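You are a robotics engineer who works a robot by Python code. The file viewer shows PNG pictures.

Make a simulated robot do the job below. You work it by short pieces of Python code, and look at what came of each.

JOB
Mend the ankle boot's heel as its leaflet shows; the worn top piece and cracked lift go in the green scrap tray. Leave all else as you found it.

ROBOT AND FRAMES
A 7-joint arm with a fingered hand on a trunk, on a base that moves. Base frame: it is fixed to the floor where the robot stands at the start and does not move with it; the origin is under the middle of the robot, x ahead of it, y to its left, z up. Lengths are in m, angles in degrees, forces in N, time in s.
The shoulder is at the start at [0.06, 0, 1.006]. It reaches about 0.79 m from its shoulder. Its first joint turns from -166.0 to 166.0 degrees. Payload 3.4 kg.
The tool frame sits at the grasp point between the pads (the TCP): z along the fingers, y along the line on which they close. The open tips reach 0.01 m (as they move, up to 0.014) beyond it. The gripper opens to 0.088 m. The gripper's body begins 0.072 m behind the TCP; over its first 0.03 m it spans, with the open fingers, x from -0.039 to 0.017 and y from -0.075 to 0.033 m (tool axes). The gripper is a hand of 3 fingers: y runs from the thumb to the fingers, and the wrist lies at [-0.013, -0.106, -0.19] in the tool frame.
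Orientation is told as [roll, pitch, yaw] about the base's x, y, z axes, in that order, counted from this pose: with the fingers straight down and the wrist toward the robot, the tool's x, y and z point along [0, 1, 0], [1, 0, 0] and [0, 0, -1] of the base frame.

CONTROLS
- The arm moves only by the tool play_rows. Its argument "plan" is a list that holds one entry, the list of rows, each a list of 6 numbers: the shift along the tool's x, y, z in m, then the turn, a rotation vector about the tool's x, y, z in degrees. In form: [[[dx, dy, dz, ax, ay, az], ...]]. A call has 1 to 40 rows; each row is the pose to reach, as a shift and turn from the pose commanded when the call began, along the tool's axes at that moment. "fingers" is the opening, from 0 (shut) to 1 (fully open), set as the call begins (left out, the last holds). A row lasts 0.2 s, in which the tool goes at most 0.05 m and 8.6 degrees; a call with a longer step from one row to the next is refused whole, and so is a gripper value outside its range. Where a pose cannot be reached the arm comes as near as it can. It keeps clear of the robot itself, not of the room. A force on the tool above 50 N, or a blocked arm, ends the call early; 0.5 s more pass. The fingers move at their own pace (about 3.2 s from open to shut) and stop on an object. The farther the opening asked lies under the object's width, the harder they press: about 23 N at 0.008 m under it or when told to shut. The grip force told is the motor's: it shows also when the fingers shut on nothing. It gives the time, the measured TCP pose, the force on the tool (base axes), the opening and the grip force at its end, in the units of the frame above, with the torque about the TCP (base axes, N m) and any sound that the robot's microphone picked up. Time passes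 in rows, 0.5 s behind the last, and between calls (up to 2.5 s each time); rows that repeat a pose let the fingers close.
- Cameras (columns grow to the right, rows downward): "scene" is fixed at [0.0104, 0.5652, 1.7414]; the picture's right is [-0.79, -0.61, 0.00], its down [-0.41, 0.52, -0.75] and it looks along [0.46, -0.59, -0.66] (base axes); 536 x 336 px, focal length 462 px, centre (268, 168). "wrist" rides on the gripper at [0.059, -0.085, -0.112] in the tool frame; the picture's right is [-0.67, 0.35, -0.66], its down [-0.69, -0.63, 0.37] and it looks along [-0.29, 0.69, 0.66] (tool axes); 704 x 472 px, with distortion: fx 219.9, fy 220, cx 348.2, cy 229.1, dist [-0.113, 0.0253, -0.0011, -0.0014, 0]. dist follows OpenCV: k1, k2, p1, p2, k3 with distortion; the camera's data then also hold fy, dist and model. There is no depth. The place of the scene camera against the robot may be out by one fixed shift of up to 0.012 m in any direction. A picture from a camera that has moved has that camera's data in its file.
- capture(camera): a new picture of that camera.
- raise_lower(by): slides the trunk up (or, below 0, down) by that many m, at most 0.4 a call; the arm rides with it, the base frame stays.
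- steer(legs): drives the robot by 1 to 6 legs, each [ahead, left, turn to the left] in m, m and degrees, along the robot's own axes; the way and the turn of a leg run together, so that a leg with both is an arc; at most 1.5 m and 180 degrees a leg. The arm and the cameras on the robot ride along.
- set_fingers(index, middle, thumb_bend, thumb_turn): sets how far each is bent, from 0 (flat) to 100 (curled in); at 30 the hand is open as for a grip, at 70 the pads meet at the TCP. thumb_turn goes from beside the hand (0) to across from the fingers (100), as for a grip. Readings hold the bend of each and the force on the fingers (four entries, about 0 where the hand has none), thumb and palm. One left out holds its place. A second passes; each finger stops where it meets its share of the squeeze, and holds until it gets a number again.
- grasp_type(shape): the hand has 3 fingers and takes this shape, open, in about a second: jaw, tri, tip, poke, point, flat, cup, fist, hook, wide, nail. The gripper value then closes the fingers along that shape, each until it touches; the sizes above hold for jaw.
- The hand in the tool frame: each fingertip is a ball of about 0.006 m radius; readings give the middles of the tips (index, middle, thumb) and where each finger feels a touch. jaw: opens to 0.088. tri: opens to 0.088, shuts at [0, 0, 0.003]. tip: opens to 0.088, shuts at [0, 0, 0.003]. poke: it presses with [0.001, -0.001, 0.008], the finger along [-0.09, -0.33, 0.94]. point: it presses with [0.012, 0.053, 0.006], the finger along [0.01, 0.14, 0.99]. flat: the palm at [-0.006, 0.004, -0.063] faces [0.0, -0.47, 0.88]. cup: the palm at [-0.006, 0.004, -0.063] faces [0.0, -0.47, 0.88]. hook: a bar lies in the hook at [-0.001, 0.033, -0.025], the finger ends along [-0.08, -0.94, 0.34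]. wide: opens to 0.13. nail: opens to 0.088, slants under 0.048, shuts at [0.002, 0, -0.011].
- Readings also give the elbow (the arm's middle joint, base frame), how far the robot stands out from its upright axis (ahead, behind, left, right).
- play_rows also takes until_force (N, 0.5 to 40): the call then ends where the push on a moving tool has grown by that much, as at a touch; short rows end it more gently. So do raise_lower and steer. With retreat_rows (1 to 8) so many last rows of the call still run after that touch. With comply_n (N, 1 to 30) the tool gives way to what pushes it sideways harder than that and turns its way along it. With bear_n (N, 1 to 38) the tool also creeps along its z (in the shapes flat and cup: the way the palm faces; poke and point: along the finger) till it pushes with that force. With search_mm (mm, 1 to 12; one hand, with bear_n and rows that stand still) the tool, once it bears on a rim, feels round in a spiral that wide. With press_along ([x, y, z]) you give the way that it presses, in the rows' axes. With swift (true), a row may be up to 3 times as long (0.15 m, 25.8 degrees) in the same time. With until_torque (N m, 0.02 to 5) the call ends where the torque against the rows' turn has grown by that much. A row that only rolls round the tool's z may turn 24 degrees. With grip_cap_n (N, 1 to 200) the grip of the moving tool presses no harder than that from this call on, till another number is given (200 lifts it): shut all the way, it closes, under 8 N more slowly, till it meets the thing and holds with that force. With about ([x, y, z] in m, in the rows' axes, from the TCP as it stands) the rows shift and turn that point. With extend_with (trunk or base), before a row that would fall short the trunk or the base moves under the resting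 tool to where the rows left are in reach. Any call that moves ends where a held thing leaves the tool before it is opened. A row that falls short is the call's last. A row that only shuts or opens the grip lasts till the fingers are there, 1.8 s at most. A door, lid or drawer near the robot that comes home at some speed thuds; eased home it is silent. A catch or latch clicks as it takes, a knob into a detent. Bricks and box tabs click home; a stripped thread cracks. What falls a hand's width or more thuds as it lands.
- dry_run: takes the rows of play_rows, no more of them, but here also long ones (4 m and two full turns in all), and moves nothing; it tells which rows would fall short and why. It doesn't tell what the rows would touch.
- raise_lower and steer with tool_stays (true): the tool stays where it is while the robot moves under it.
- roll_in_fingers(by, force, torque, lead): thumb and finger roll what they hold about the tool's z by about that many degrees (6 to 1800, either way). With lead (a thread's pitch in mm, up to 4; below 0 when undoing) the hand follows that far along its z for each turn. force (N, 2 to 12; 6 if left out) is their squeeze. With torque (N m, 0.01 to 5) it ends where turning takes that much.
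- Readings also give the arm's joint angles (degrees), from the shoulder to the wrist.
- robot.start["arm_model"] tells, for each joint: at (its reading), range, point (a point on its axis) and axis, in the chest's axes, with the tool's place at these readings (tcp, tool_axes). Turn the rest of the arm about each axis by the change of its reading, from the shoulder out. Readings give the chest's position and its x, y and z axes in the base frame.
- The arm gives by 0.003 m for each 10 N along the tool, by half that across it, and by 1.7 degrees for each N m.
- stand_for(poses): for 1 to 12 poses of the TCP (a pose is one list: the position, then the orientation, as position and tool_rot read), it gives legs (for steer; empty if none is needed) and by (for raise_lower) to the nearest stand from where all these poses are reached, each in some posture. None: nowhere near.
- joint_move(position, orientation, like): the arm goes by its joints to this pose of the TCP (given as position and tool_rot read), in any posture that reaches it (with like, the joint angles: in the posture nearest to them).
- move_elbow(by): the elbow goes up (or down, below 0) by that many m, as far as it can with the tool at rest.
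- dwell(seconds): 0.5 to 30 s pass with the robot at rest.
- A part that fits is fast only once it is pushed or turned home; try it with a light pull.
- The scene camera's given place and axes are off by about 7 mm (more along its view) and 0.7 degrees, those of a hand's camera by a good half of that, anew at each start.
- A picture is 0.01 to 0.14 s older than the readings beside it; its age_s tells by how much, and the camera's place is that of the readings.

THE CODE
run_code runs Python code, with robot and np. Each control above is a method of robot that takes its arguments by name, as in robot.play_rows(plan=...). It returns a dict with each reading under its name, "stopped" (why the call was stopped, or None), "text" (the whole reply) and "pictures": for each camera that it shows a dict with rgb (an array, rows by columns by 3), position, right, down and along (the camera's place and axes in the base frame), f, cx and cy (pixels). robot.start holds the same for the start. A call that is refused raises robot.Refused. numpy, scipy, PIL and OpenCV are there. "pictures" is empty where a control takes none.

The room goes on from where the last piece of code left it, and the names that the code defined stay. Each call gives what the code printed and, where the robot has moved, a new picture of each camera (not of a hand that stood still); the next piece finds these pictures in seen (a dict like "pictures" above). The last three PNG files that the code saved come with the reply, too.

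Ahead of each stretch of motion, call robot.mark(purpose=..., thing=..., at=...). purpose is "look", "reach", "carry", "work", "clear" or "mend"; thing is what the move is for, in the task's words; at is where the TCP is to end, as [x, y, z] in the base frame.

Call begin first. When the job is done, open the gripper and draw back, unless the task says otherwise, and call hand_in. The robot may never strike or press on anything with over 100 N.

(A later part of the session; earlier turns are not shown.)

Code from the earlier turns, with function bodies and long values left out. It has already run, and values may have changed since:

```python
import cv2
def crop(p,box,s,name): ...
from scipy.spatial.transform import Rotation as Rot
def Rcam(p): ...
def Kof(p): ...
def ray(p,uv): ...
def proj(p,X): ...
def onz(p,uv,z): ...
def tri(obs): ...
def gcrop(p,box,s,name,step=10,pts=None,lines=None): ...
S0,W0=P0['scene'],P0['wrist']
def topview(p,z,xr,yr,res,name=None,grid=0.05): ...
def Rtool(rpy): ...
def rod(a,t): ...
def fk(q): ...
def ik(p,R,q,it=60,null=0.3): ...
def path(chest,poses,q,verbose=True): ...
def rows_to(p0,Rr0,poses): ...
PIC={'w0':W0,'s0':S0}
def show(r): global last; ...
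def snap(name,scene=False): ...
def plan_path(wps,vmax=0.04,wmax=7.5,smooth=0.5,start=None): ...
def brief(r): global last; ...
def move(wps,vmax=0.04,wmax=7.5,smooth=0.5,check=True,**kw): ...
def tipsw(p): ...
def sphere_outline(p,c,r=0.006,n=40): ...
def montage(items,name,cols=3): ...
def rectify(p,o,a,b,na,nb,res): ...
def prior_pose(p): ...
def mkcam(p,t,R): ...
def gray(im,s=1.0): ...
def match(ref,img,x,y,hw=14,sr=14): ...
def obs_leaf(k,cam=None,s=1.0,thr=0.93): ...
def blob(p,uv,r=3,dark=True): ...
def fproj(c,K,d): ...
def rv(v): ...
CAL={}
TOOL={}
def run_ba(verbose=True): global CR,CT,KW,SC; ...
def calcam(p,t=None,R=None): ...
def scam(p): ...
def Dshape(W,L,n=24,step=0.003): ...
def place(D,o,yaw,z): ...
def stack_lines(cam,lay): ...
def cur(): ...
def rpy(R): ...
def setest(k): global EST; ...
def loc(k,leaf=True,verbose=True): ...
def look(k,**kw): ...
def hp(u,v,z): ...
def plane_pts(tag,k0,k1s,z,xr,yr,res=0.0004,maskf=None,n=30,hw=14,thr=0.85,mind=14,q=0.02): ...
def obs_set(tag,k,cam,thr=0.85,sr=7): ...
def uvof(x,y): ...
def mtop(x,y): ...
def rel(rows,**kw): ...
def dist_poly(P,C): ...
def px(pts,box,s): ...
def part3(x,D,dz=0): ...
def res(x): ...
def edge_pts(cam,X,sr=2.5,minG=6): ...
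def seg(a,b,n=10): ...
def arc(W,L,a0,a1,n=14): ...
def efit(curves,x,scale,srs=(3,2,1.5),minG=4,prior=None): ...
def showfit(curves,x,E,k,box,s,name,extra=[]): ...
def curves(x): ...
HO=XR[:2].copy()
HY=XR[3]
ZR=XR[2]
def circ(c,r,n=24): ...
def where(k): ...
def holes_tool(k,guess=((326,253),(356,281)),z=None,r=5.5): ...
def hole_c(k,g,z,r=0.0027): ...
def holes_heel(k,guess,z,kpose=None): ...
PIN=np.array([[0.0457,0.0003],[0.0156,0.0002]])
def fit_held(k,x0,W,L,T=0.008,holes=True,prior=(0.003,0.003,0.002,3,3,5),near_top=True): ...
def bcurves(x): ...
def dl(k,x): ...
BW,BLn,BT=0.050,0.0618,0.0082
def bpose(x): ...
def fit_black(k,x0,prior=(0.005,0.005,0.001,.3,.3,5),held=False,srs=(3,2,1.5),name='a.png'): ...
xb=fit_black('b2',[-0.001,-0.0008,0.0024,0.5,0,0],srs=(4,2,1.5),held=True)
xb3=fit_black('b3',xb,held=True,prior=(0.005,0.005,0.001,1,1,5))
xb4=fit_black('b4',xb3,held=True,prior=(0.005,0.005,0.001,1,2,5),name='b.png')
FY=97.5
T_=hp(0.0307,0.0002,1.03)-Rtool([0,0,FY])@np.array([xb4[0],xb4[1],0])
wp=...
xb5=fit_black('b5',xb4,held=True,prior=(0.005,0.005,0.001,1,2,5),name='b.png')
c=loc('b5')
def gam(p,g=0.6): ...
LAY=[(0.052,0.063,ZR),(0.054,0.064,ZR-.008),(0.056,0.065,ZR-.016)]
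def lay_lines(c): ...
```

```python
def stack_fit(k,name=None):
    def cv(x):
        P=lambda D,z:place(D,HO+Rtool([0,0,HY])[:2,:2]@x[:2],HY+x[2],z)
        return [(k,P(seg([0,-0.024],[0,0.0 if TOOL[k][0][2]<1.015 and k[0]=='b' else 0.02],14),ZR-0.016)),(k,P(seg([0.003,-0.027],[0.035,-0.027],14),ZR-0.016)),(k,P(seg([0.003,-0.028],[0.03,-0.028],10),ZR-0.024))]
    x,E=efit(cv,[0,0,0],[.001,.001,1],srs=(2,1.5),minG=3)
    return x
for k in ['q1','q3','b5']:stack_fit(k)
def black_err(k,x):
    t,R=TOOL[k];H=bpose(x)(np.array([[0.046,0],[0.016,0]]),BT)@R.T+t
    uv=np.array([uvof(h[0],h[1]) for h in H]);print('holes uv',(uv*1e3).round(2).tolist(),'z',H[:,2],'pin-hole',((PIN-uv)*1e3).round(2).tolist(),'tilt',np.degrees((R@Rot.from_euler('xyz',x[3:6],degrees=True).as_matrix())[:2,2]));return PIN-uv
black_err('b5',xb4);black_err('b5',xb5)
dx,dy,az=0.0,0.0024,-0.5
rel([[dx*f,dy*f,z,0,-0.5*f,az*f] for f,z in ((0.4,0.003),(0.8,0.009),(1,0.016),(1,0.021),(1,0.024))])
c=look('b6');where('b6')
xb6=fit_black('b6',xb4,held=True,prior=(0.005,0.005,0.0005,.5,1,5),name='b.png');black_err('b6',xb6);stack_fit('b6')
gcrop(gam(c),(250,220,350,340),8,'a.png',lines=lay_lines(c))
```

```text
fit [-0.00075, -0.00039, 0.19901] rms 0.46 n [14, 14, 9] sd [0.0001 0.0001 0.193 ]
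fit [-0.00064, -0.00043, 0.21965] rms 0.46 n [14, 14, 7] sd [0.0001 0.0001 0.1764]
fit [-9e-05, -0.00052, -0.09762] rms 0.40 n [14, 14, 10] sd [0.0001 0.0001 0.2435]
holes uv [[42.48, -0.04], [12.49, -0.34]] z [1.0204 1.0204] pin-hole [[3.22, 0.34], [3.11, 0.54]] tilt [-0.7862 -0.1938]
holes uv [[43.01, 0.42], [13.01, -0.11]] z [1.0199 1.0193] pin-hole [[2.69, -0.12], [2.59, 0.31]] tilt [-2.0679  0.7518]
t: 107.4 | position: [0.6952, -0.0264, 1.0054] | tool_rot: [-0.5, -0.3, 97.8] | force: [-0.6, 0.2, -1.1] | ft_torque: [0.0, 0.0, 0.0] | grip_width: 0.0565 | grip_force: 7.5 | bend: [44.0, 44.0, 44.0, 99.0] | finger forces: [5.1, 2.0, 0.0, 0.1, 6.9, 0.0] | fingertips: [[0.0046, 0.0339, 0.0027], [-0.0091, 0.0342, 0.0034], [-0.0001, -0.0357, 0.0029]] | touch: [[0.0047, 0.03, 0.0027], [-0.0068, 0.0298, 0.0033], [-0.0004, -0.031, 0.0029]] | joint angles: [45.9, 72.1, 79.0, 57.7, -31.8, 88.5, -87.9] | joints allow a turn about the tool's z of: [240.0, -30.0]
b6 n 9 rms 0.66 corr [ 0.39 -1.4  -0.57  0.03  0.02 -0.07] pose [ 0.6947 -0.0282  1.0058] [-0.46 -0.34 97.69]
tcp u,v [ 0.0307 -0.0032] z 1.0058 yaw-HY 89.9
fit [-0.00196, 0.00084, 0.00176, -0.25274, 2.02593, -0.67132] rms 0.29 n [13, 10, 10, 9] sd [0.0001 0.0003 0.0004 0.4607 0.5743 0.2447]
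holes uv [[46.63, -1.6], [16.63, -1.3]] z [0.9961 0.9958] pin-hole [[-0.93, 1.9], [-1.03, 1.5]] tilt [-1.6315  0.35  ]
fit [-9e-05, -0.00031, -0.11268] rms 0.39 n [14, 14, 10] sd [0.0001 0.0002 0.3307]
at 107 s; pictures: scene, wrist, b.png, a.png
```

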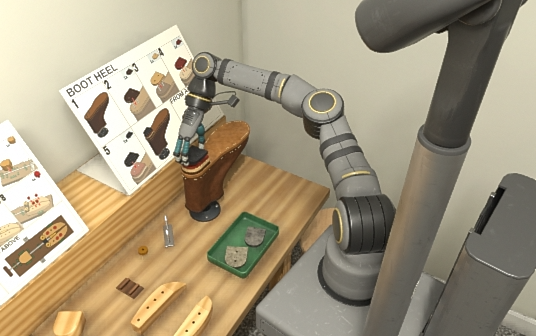

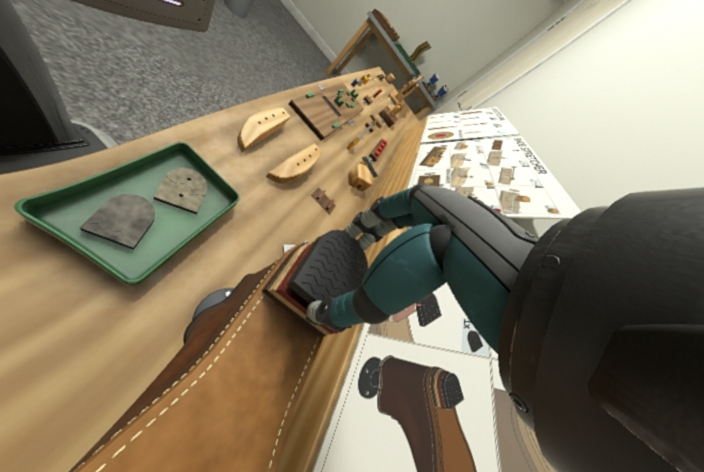

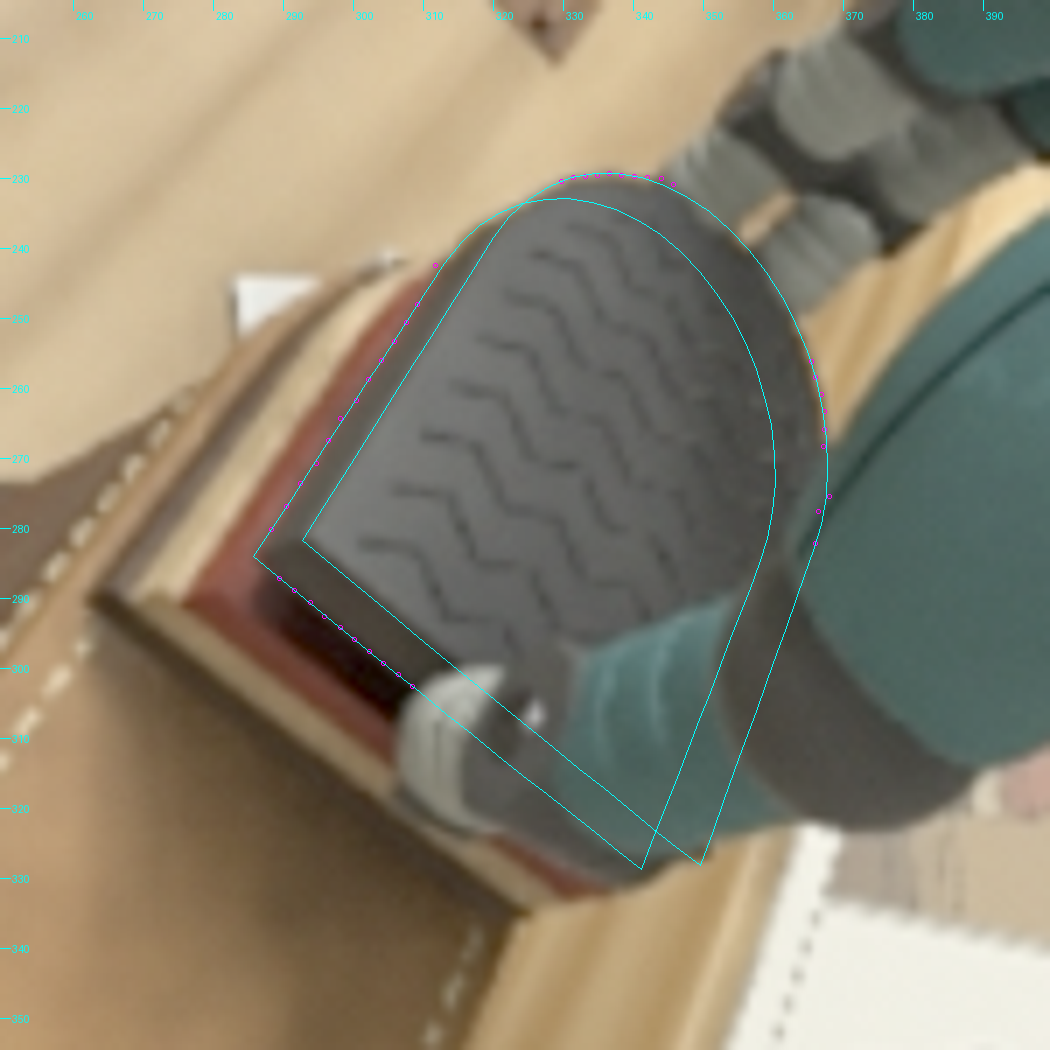

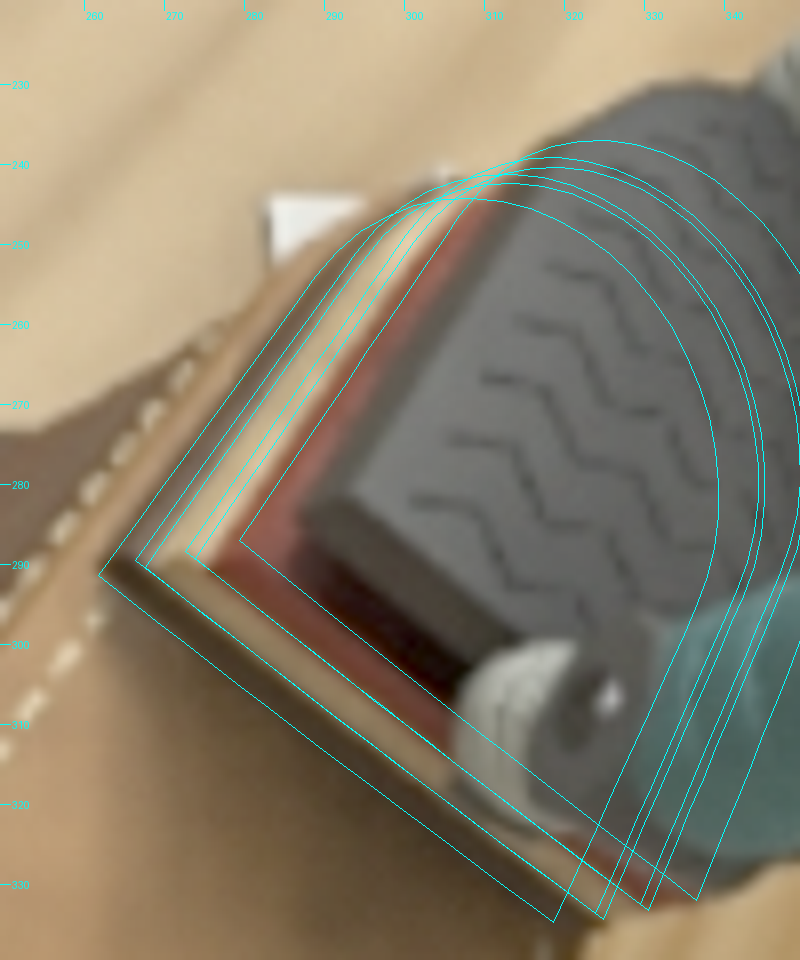

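```python
dx,dy=-0.0015,-0.0007
rel([[dx,dy,0.001,0,-0.4,0.2],[dx,dy,0.002,0,-0.4,0.2]])
c=look('b7');where('b7')
xb7=fit_black('b7',xb6,held=True,prior=(0.005,0.005,0.0005,.5,1,5),name='b.png');black_err('b7',xb7);stack_fit('b7')
```

```text
t: 108.1 | position: [0.6973, -0.028, 1.0034] | tool_rot: [-1.3, -0.1, 97.8] | force: [0.1, 0.1, -0.8] | ft_torque: [0.0, -0.02, -0.01] | grip_width: 0.0565 | grip_force: 7.2 | bend: [44.0, 44.0, 44.0, 99.0] | finger forces: [5.1, 2.0, 0.1, 0.1, 6.8, 0.0] | fingertips: [[0.0046, 0.0339, 0.0027], [-0.0091, 0.0342, 0.0034], [-0.0001, -0.0357, 0.0029]] | touch: [[0.005, 0.0304, 0.0029], [-0.0071, 0.0294, 0.0026], [0.0, -0.0312, 0.0033]] | joint angles: [45.8, 72.3, 78.9, 57.5, -32.1, 88.0, -88.6] | joints allow a turn about the tool's z of: [240.0, -20.0]
b7 n 9 rms 0.76 corr [ 0.68 -1.18  0.02  0.06  0.01 -0.08] pose [ 0.6974 -0.0295  1.0037] [-1.26 -0.14 97.72]
tcp u,v [ 0.029  -0.0007] z 1.0037 yaw-HY 89.93
fit [-0.00168, -0.00087, 0.00106, -2.8279, 3.72057, -1.70783] rms 0.32 n [14, 10, 10, 8] sd [0.0002 0.0005 0.0008 0.9064 0.5822 0.3507]
holes uv [[43.55, 0.24], [13.6, 1.03]] z [0.9953 0.9938] pin-hole [[2.15, 0.06], [2.0, -0.83]] tilt [-2.8961  2.4907]
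fit [-0.00028, -0.00039, -0.10168] rms 0.39 n [14, 14, 10] sd [0.0001 0.0002 0.3296]
at 108 s; pictures: scene, wrist, b.png
```

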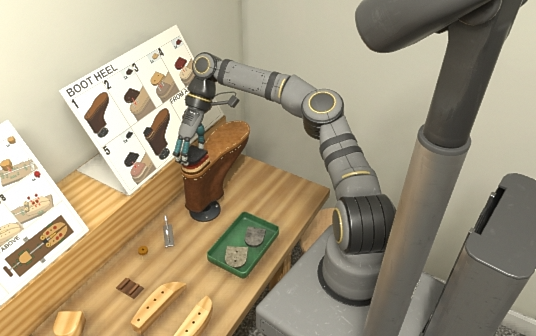

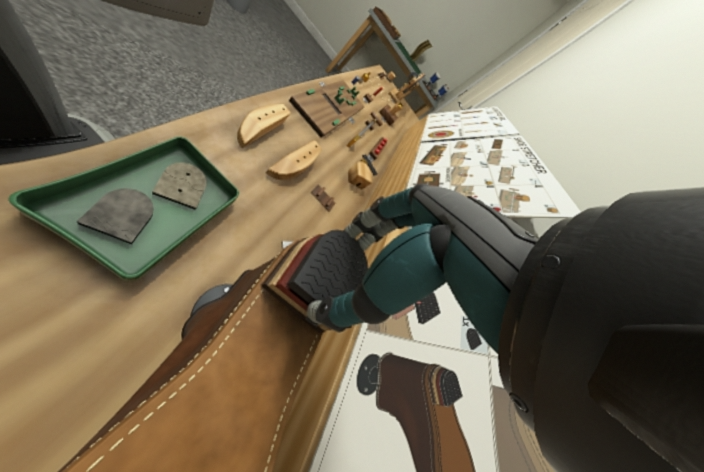

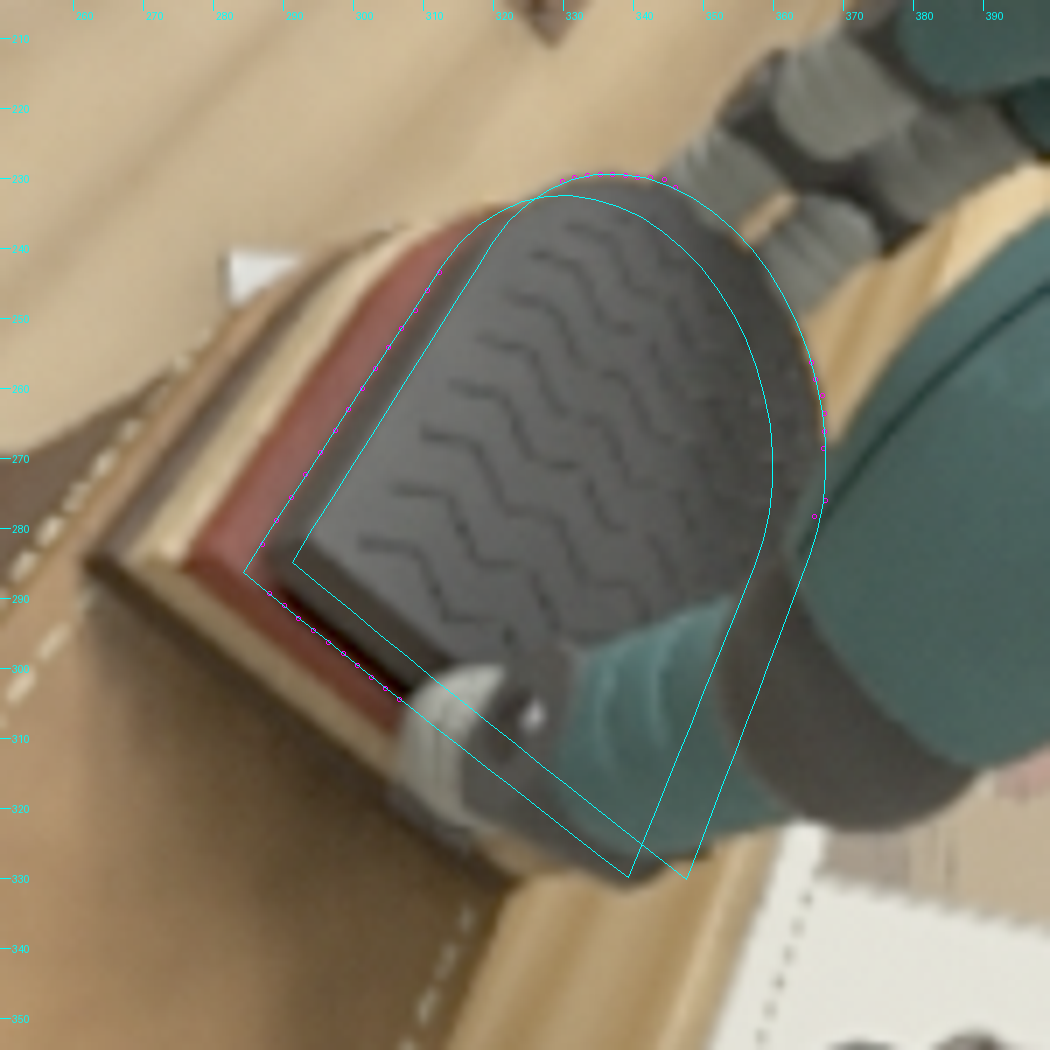

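```python
def tread_shift(k0,k1):
    a=gray(PIC[k0]['rgb'],0.6);b=gray(PIC[k1]['rgb'],0.6);a=a/cv2.GaussianBlur(a,(0,0),3);b=b/cv2.GaussianBlur(b,(0,0),3);out=[]
    for x,y in [(312,281),(328,254),(338,278)]:
        m=match(a,b,x,y,8,5);out.append(None if m is None else np.round([m[0]-x,m[1]-y,m[2]],2).tolist())
    print('tread',out)
tread_shift('b6','b7');tread_shift('b3','b7')
black_err('b7',xb6);black_err('b7',xb4)
```

```text
tread [[-0.02, 0.0, 0.99], [-0.0, -0.01, 0.98], [-0.02, -0.0, 0.97]]
tread [[0.01, 0.11, 0.93], [0.04, 0.06, 0.81], [-0.03, -0.22, 0.73]]
holes uv [[44.92, 1.02], [14.93, 1.33]] z [0.9939 0.9937] pin-hole [[0.78, -0.72], [0.67, -1.13]] tilt [-0.8077  0.2655]
holes uv [[45.06, 1.41], [15.06, 1.38]] z [0.994 0.994] pin-hole [[0.64, -1.11], [0.54, -1.18]] tilt [0.3555 0.0412]
at 108 s; pictures: none, as the robot has not moved
```

```python
dx,dy=0.0005,0.0004
rel([[dx,dy,z] for z in (0.0005,0.0015,0.0025,0.0035,0.0045,0.0055,0.0065,0.0075)],until_force=3)
c=look('b8');where('b8');tread_shift('b7','b8');black_err('b8',xb6);stack_fit('b8')
gcrop(gam(c),(255,210,385,345),7.5,'a.png',lines=[proj(c,place(Dshape(BW,BLn),hp(-0.0003,0,0),HY,ZR+d)) for d in (0,BT)])
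```

```text
t: 110.3 | position: [0.6966, -0.0265, 0.998] | tool_rot: [-1.3, -0.1, 97.8] | force: [0.0, 0.7, 0.9] | ft_torque: [0.01, -0.03, 0.02] | grip_width: 0.0566 | grip_force: 7.5 | bend: [44.0, 44.0, 44.0, 99.0] | finger forces: [5.1, 2.2, 0.0, 0.0, 7.0, 0.0] | fingertips: [[0.0046, 0.0339, 0.0027], [-0.0091, 0.0342, 0.0034], [0.0003, -0.0351, 0.0029]] | touch: [[0.0041, 0.0311, 0.0028], [-0.0063, 0.0295, 0.0025], [0.0016, -0.0308, 0.0031]] | joint angles: [46.3, 73.5, 80.2, 58.3, -33.7, 87.7, -87.9] | joints allow a turn about the tool's z of: [240.0, -30.0] | heard: snap | stopped in row 8: the force on the tool changed by as much as was asked; the commanded pose now lies on the row's line, as far along as the tool got
b8 n 9 rms 0.76 corr [ 0.52 -1.54  0.37  0.05 -0.   -0.08] pose [ 0.697  -0.0284  0.9988] [-1.2  -0.18 97.68]
tcp u,v [ 0.0301 -0.001 ] z 0.9988 yaw-HY 89.9
tread [[-0.88, -1.23, 0.94], [0.0, -0.47, 0.88], [-0.12, 0.19, 0.85]]
holes uv [[46.03, 0.76], [16.04, 1.06]] z [0.989  0.9888] pin-hole [[-0.33, -0.46], [-0.44, -0.86]] tilt [-0.8727  0.2977]
fit [-0.0001, -0.00014, -0.02166] rms 0.40 n [14, 14, 10] sd [0.0001 0.0001 0.3228]
at 110 s; pictures: scene, wrist, a.png
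```

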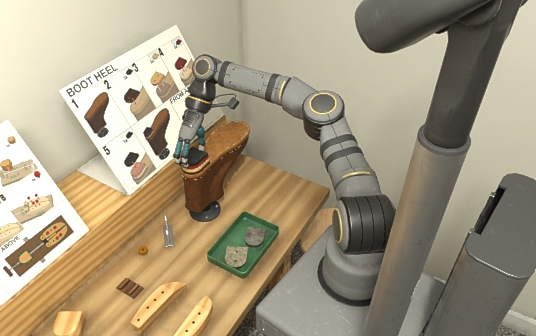

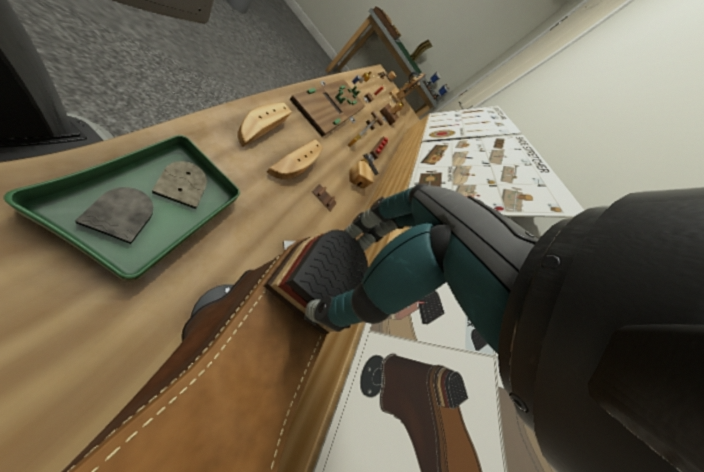

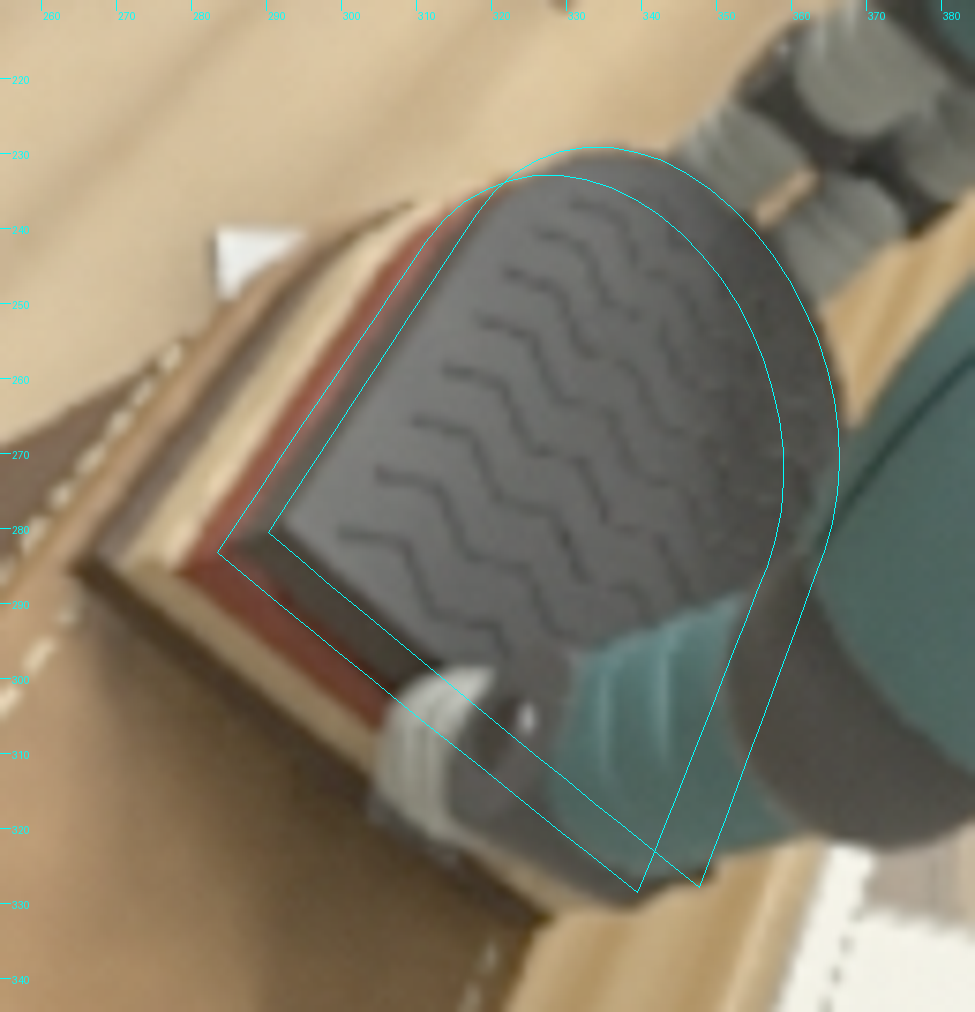

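```python
p,e=cur()
robot.mark(purpose='work',thing='new black top piece',at=[p[0],p[1],p[2]-0.001])
rel([[0,0,0]]*6,grip_cap_n=16,bear_n=12)
c=look('b9');where('b9');tread_shift('b8','b9');stack_fit('b9')
gcrop(gam(c),(255,210,385,345),7.5,'a.png',lines=[proj(c,place(Dshape(BW,BLn),hp(-0.0003,0,0),HY,ZR+d)) for d in (0,BT)])
gcrop(PIC['sb9'],(170,135,220,185),18,'b.png')
```

```text
t: 111.6 | position: [0.6956, -0.0258, 0.9966] | tool_rot: [-1.3, -0.3, 97.7] | force: [1.1, -1.2, 11.1] | mean force: [1.13, -1.0, 8.47] | ft_torque: [0.02, 0.0, 0.0] | grip_width: 0.0534 | grip_force: 16.0 | bend: [45.0, 45.0, 47.0, 99.0] | finger forces: [10.9, 5.5, 0.0, 0.1, 16.4, 0.0] | fingertips: [[0.0047, 0.0326, 0.0028], [-0.0093, 0.0328, 0.0031], [-0.0008, -0.0352, 0.0018]] | touch: [[0.0039, 0.0288, 0.003], [-0.0075, 0.0301, 0.0034], [0.0006, -0.031, 0.0014]] | joint angles: [46.5, 73.7, 80.0, 58.6, -33.7, 87.2, -88.2] | joints allow a turn about the tool's z of: [240.0, -30.0]
b9 n 9 rms 0.66 corr [ 0.83 -2.25 -0.9   0.02  0.02 -0.08] pose [ 0.6961 -0.0284  0.9968] [-1.3  -0.31 97.59]
tcp u,v [ 0.0303 -0.0018] z 0.9968 yaw-HY 89.81
tread [[2.91, 0.04, 0.96], [2.93, -0.12, 0.95], [2.9, -0.01, 0.9]]
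fit [9e-05, -0.00035, -0.07577] rms 0.40 n [14, 14, 10] sd [0.0001 0.0001 0.3238]
at 112 s; pictures: scene, wrist, a.png, b.png
```

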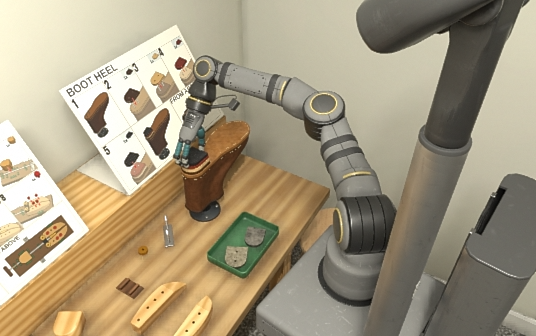

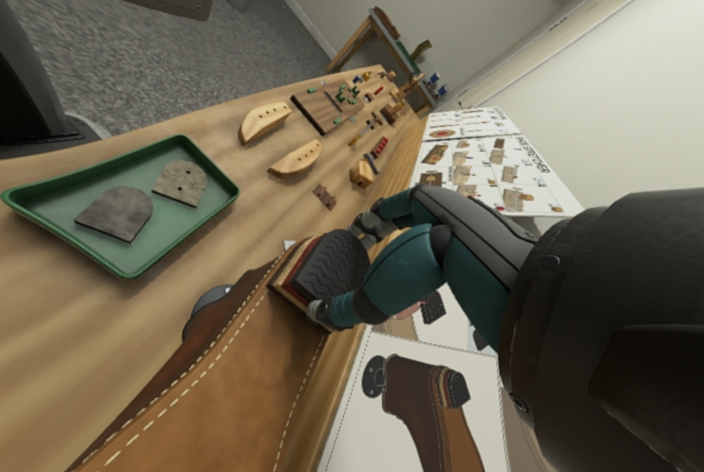

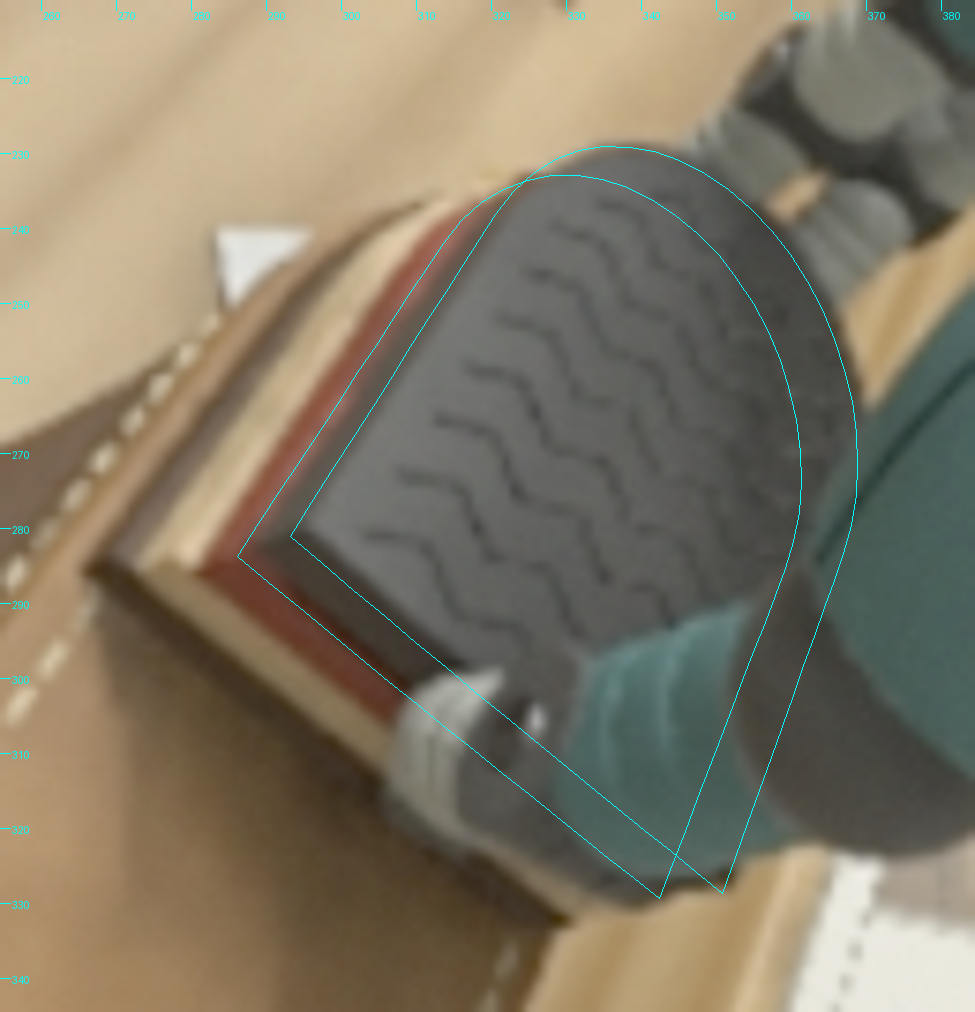

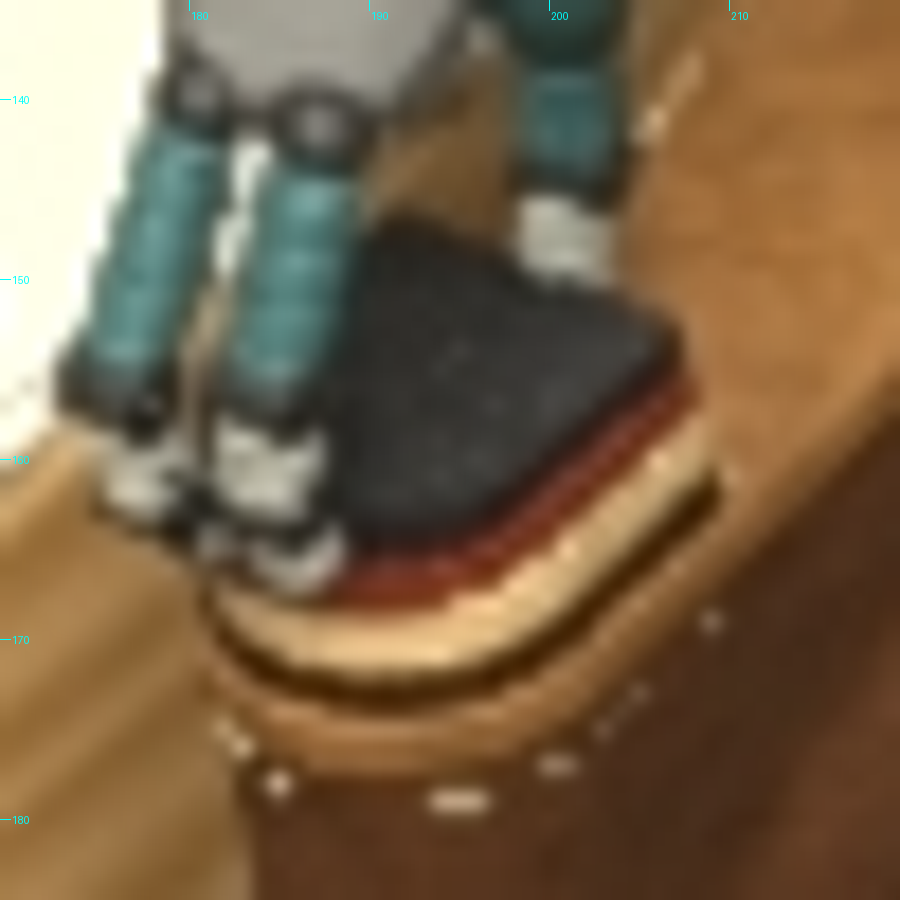

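```python
rel([[0,0,-0.0015],[0,0,-0.003],[0,0,-0.003],[0,0,-0.003]],grip_cap_n=11)
c=look('b10');where('b10')
```

```text
t: 112.5 | position: [0.6961, -0.0266, 0.9975] | tool_rot: [-1.1, -0.2, 97.5] | force: [-0.7, 0.1, 7.5] | mean force: [-0.54, -0.63, 7.33] | ft_torque: [0.05, 0.01, -0.08] | grip_width: 0.0556 | grip_force: 11.5 | bend: [45.0, 45.0, 45.0, 99.0] | finger forces: [8.2, 3.7, 0.0, 0.0, 11.9, 0.0] | fingertips: [[0.0046, 0.0338, 0.0037], [-0.0088, 0.034, 0.0036], [0.0002, -0.0349, 0.0031]] | touch: [[0.0044, 0.0293, 0.0033], [-0.0081, 0.03, 0.0025], [-0.0007, -0.0308, 0.0026]] | joint angles: [46.2, 73.6, 79.9, 58.2, -33.6, 87.5, -88.1] | joints allow a turn about the tool's z of: [240.0, -30.0]
b10 n 9 rms 0.70 corr [ 0.72 -1.23 -0.09  0.02 -0.01 -0.05] pose [ 0.6968 -0.0285  0.9978] [-1.15 -0.27 97.53]
tcp u,v [ 0.0301 -0.0012] z 0.9978 yaw-HY 89.74
at 113 s; pictures: scene, wrist
```

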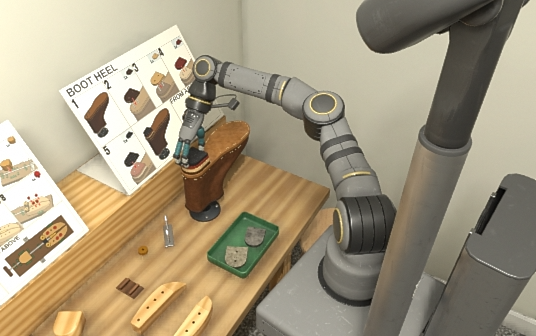

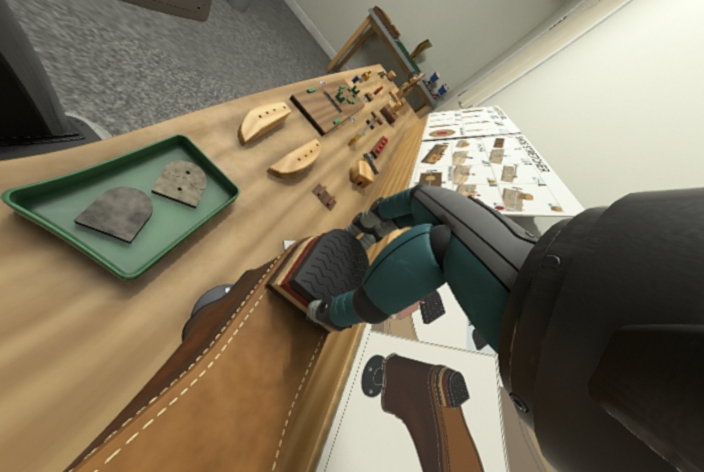

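```python
rel([[0,0,-z] for z in (0.001,0.002,0.0025,0.003,0.0035,0.0035,0.0035)],until_force=10)
c=look('b11');where('b11');tread_shift('b8','b11')
```

```text
t: 114.1 | position: [0.6964, -0.027, 0.9989] | tool_rot: [-1.1, -0.1, 97.5] | force: [0.2, -0.3, 1.6] | mean force: [0.48, 0.01, 1.96] | ft_torque: [0.03, 0.01, -0.06] | grip_width: 0.0563 | grip_force: 11.0 | bend: [45.0, 45.0, 45.0, 99.0] | finger forces: [8.2, 3.6, 0.2, 0.1, 11.6, 0.0] | fingertips: [[0.0046, 0.0336, 0.004], [-0.0088, 0.034, 0.0036], [0.0002, -0.0349, 0.0031]] | touch: [[0.005, 0.0301, 0.0034], [-0.0083, 0.03, 0.0027], [-0.0003, -0.0306, 0.0031]] | joint angles: [46.3, 73.3, 79.9, 58.4, -33.5, 87.5, -87.9] | joints allow a turn about the tool's z of: [240.0, -30.0]
b11 n 9 rms 0.73 corr [ 0.83 -1.67  0.12  0.03 -0.01 -0.07] pose [ 0.6966 -0.0283  0.9987] [-1.13 -0.16 97.48]
tcp u,v [ 0.0303 -0.0013] z 0.9987 yaw-HY 89.7
tread [[0.38, 0.14, 0.95], [0.34, -0.03, 0.93], [0.25, -0.31, 0.87]]
at 114 s; pictures: scene, wrist
```

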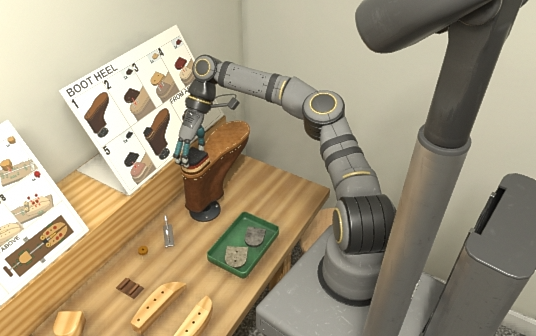

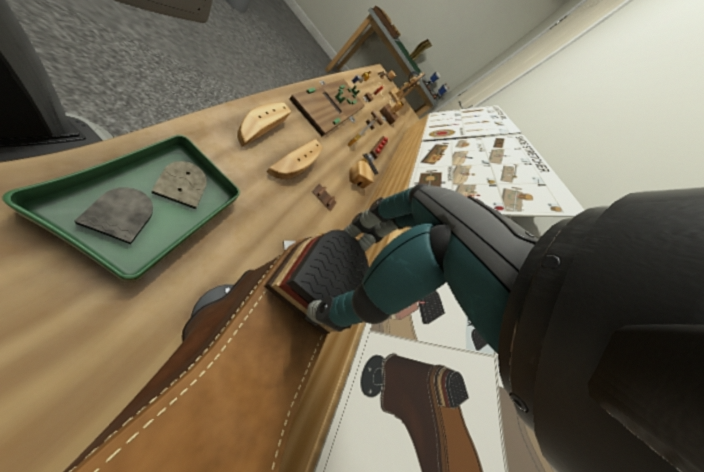

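```python
rel([[0,0,-z] for z in (0.001,0.002,0.0028,0.0028,0.0028)],until_force=5.5)
c=look('b12');where('b12');tread_shift('b8','b12')
def tread_world(k0,k1):
    PL=(hp(0,-0.025,ZR+BT),Rtool([0,0,HY])[:,0],Rtool([0,0,HY])[:,1],200,170,0.0003)
    a,b=[gray(rectify(CAL[k],*PL),1.5) for k in (k0,k1)];a/=cv2.GaussianBlur(a,(0,0),8);b/=cv2.GaussianBlur(b,(0,0),8)
    print('tread shift in the world, mm',[np.round([(m[0]-x)*.3,(m[1]-y)*.3,m[2]],2).tolist() for x,y in [(45,45),(120,50)] for m in [match(a,b,x,y,24,9)] if m])
for k in ['b9','b11','b12']:tread_world('b8',k)
```

```text
t: 115.3 | position: [0.6971, -0.0272, 0.9995] | tool_rot: [-1.0, -0.1, 97.5] | force: [-0.4, 0.5, -2.9] | mean force: [-1.34, 0.28, -2.43] | ft_torque: [0.03, 0.0, -0.07] | grip_width: 0.0564 | grip_force: 11.3 | bend: [44.0, 45.0, 45.0, 99.0] | finger forces: [8.4, 3.4, 0.0, 0.0, 11.5, 0.1] | fingertips: [[0.0058, 0.0345, 0.004], [-0.0088, 0.034, 0.0036], [0.0002, -0.0349, 0.0031]] | touch: [[0.0048, 0.0312, 0.0043], [-0.0079, 0.0296, 0.003], [0.0006, -0.0302, 0.0036]] | joint angles: [46.3, 73.2, 79.9, 58.2, -33.4, 87.7, -87.9] | joints allow a turn about the tool's z of: [240.0, -30.0]
b12 n 9 rms 0.70 corr [ 0.38 -1.19  0.25  0.03 -0.01 -0.05] pose [ 0.6971 -0.0285  0.9998] [-1.05 -0.18 97.53]
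tcp u,v [ 0.0301 -0.0009] z 0.9998 yaw-HY 89.74
tread [[-0.76, 0.01, 0.96], [-0.79, -0.02, 0.95], [-0.8, -0.12, 0.87]]
tread shift in the world, mm [[0.26, -0.09, 0.94], [0.37, 0.08, 0.94]]
tread shift in the world, mm [[0.26, -0.18, 0.96], [0.35, -0.18, 0.94]]
tread shift in the world, mm [[0.26, 0.07, 0.97], [0.37, 0.07, 0.94]]
at 115 s; pictures: scene, wrist
```

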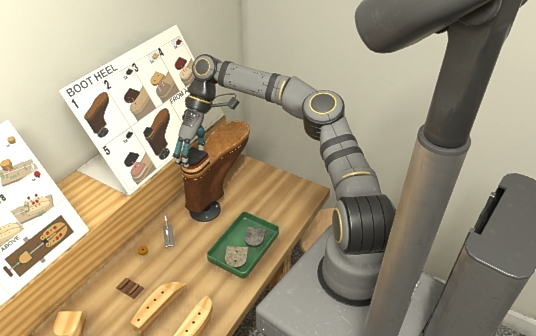

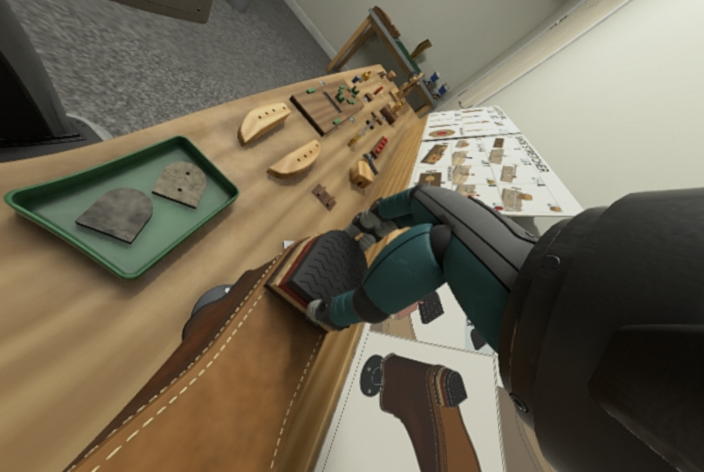

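```python
robot.mark(purpose='clear',thing='new black top piece',at=[0.56,-0.10,1.06])
rel([[0,0,0.0015]]*2,fingers=0.88)
assert last['grip_force']<1 and max(last['finger forces'])<0.6
p,e=cur()
move([[p[0],p[1],1.045,95],[0.66,-0.06,1.06,70],[0.56,-0.10,1.06,25]],vmax=0.03,smooth=0.35)
c=look('f1')
u=proj(c,hp(0.03,0,0.985));box=(int(u[0]-45),int(u[1]-45),int(u[0]+45),int(u[1]+45))
gcrop(gam(c,0.7),box,11,'a.png')
gcrop(gam(c,0.7),box,11,'b.png',lines=[proj(c,place(Dshape(BW,BLn),hp(-0.0003,0,0),HY,ZR+d)) for d in (0,BT)]+[proj(c,place(Dshape(0.056,0.065),hp(-0.0003,0,0),HY,ZR-0.024))])
A=np.hstack([S0['rgb'][110:290,150:330],PIC['sf1']['rgb'][110:290,150:330]]);crop(A,(0,0,360,180),4,'c.png')
```

```text
t: 116.4 | position: [0.6972, -0.027, 0.9992] | tool_rot: [-1.2, -0.2, 97.8] | force: [0.4, 0.0, 0.2] | ft_torque: [-0.01, 0.0, -0.01] | grip_width: 0.0768 | grip_force: 0.0 | bend: [35.0, 36.0, 35.0, 98.0] | finger forces: [0.1, 0.0, 0.0, 0.0, 0.0, 0.0] | fingertips: [[0.0067, 0.0437, 0.0038], [-0.0094, 0.0439, 0.0022], [-0.0001, -0.0452, 0.0025]] | joint angles: [46.2, 73.3, 79.9, 58.1, -33.4, 87.7, -88.1] | joints allow a turn about the tool's z of: [240.0, -30.0]
t: 119.6 | position: [0.5582, -0.1, 1.061] | tool_rot: [0.3, 0.3, 25.0] | force: [-0.1, 0.1, 0.5] | ft_torque: [0.01, 0.0, 0.0] | grip_width: 0.0777 | grip_force: 0.1 | bend: [35.0, 35.0, 34.0, 98.0] | finger forces: [0.0, 0.1, 0.1, 0.0, 0.1, 0.1] | fingertips: [[0.0067, 0.0437, 0.0038], [-0.0082, 0.0453, 0.0032], [-0.0001, -0.0452, 0.0025]] | joint angles: [118.4, 40.7, 105.4, 123.0, -22.0, 41.1, -30.7] | joints allow a turn about the tool's z of: [230.0, -160.0]
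f1 n 32 rms 0.74 corr [-0.23 -0.04 -0.03 -0.06 -0.02  0.04] pose [ 0.5576 -0.0997  1.0612] [ 0.25  0.27 25.02]
at 120 s; pictures: scene, wrist, a.png, b.png, c.png
```

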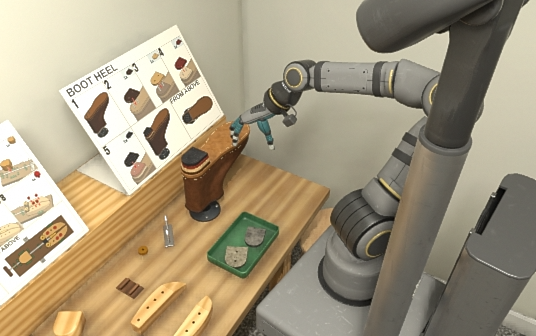

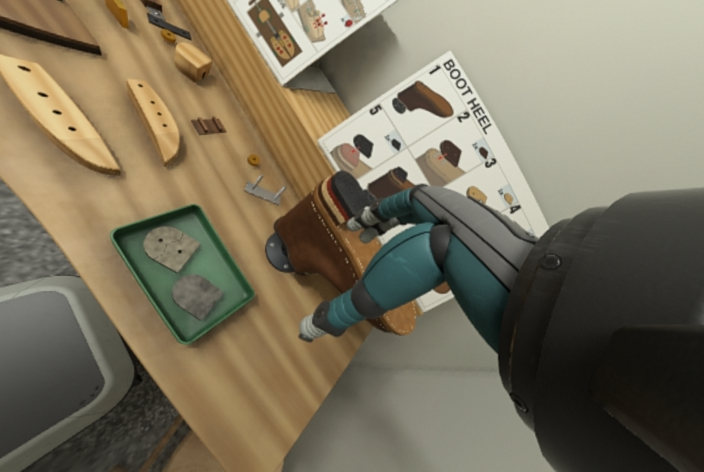

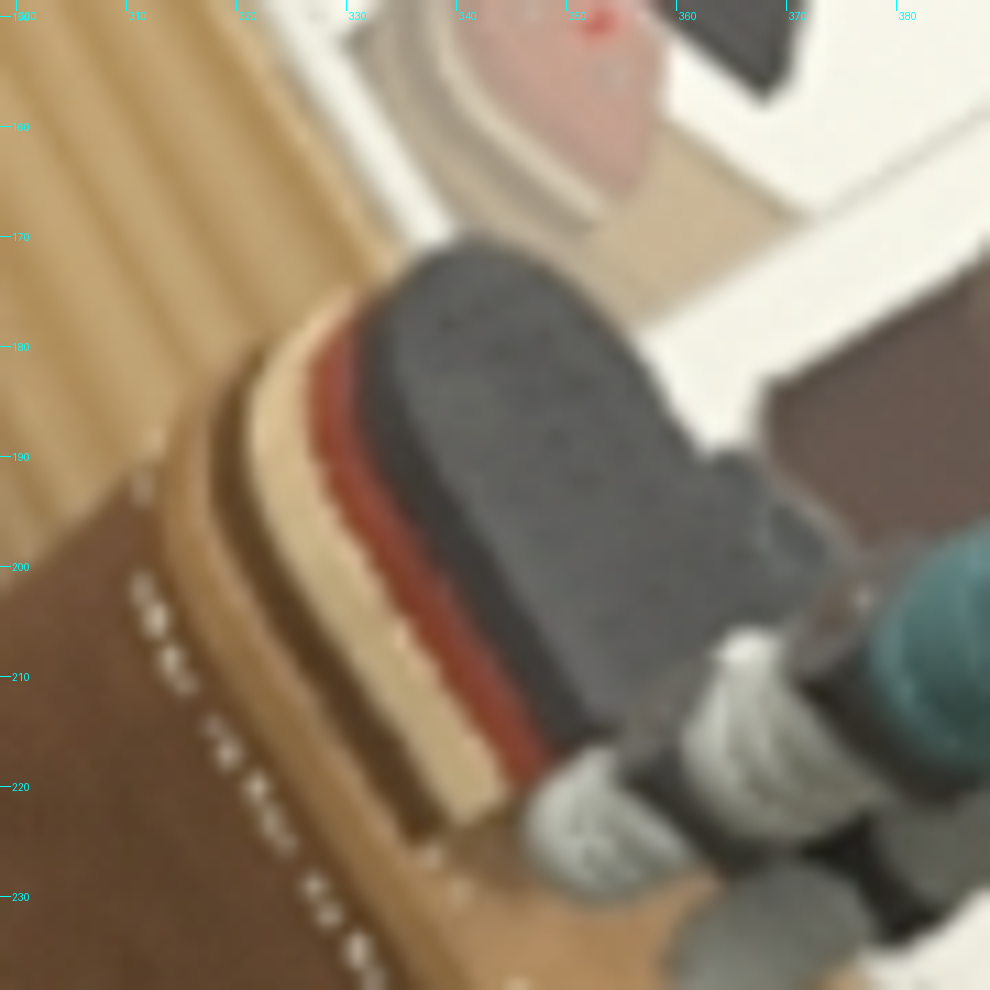

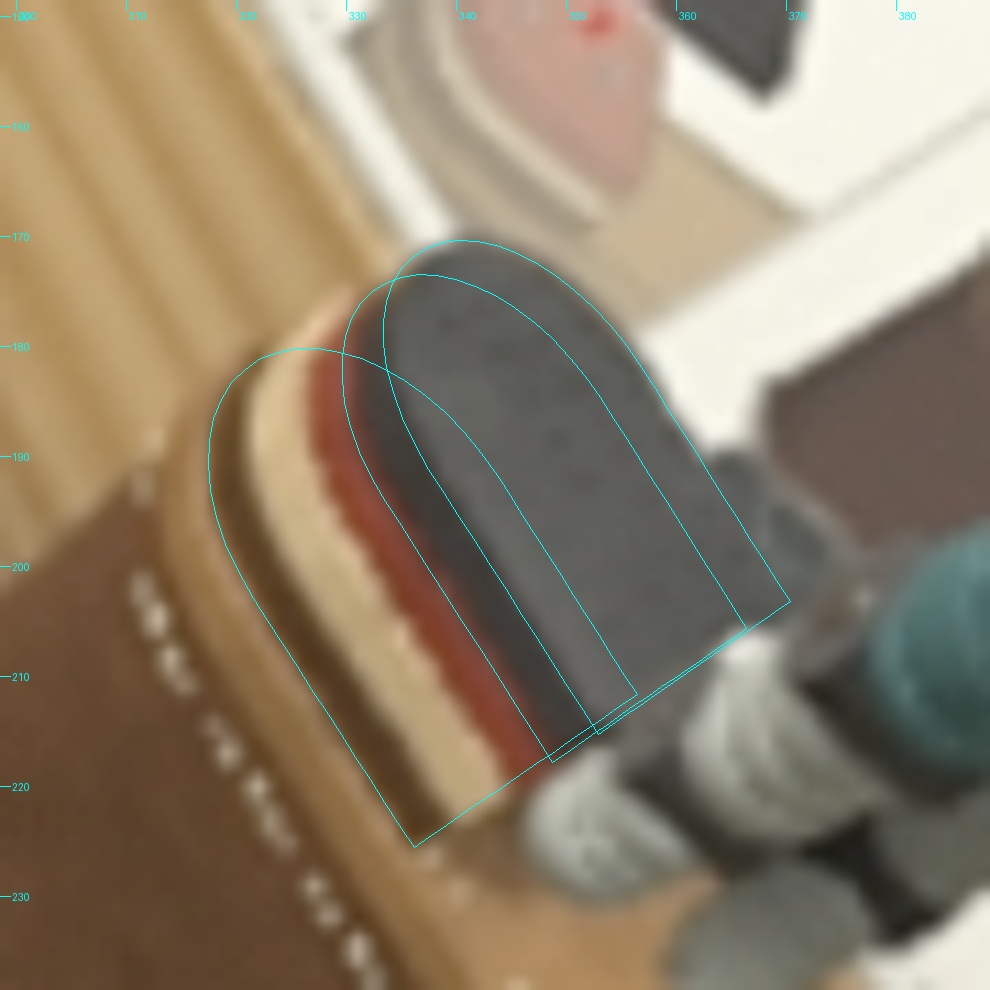

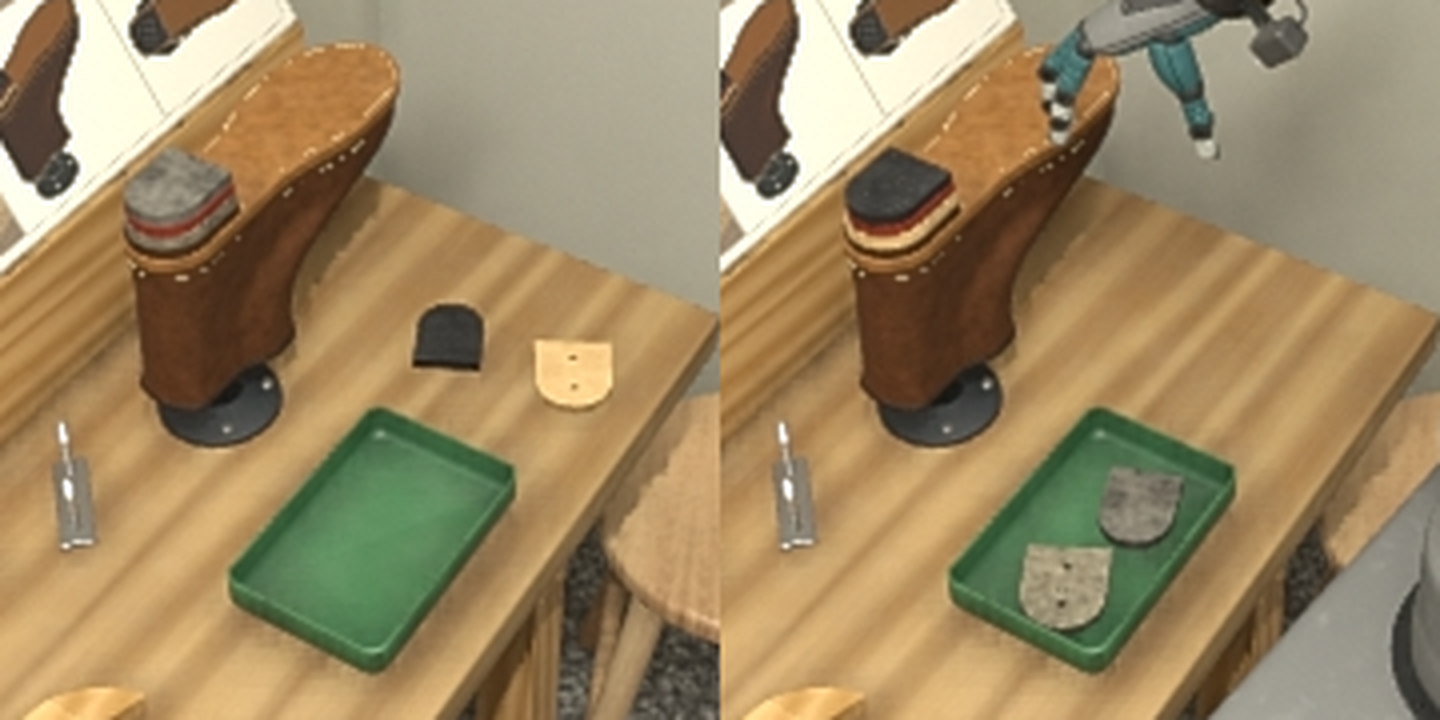

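Request:
hand_in()

```text
Handed in.
```

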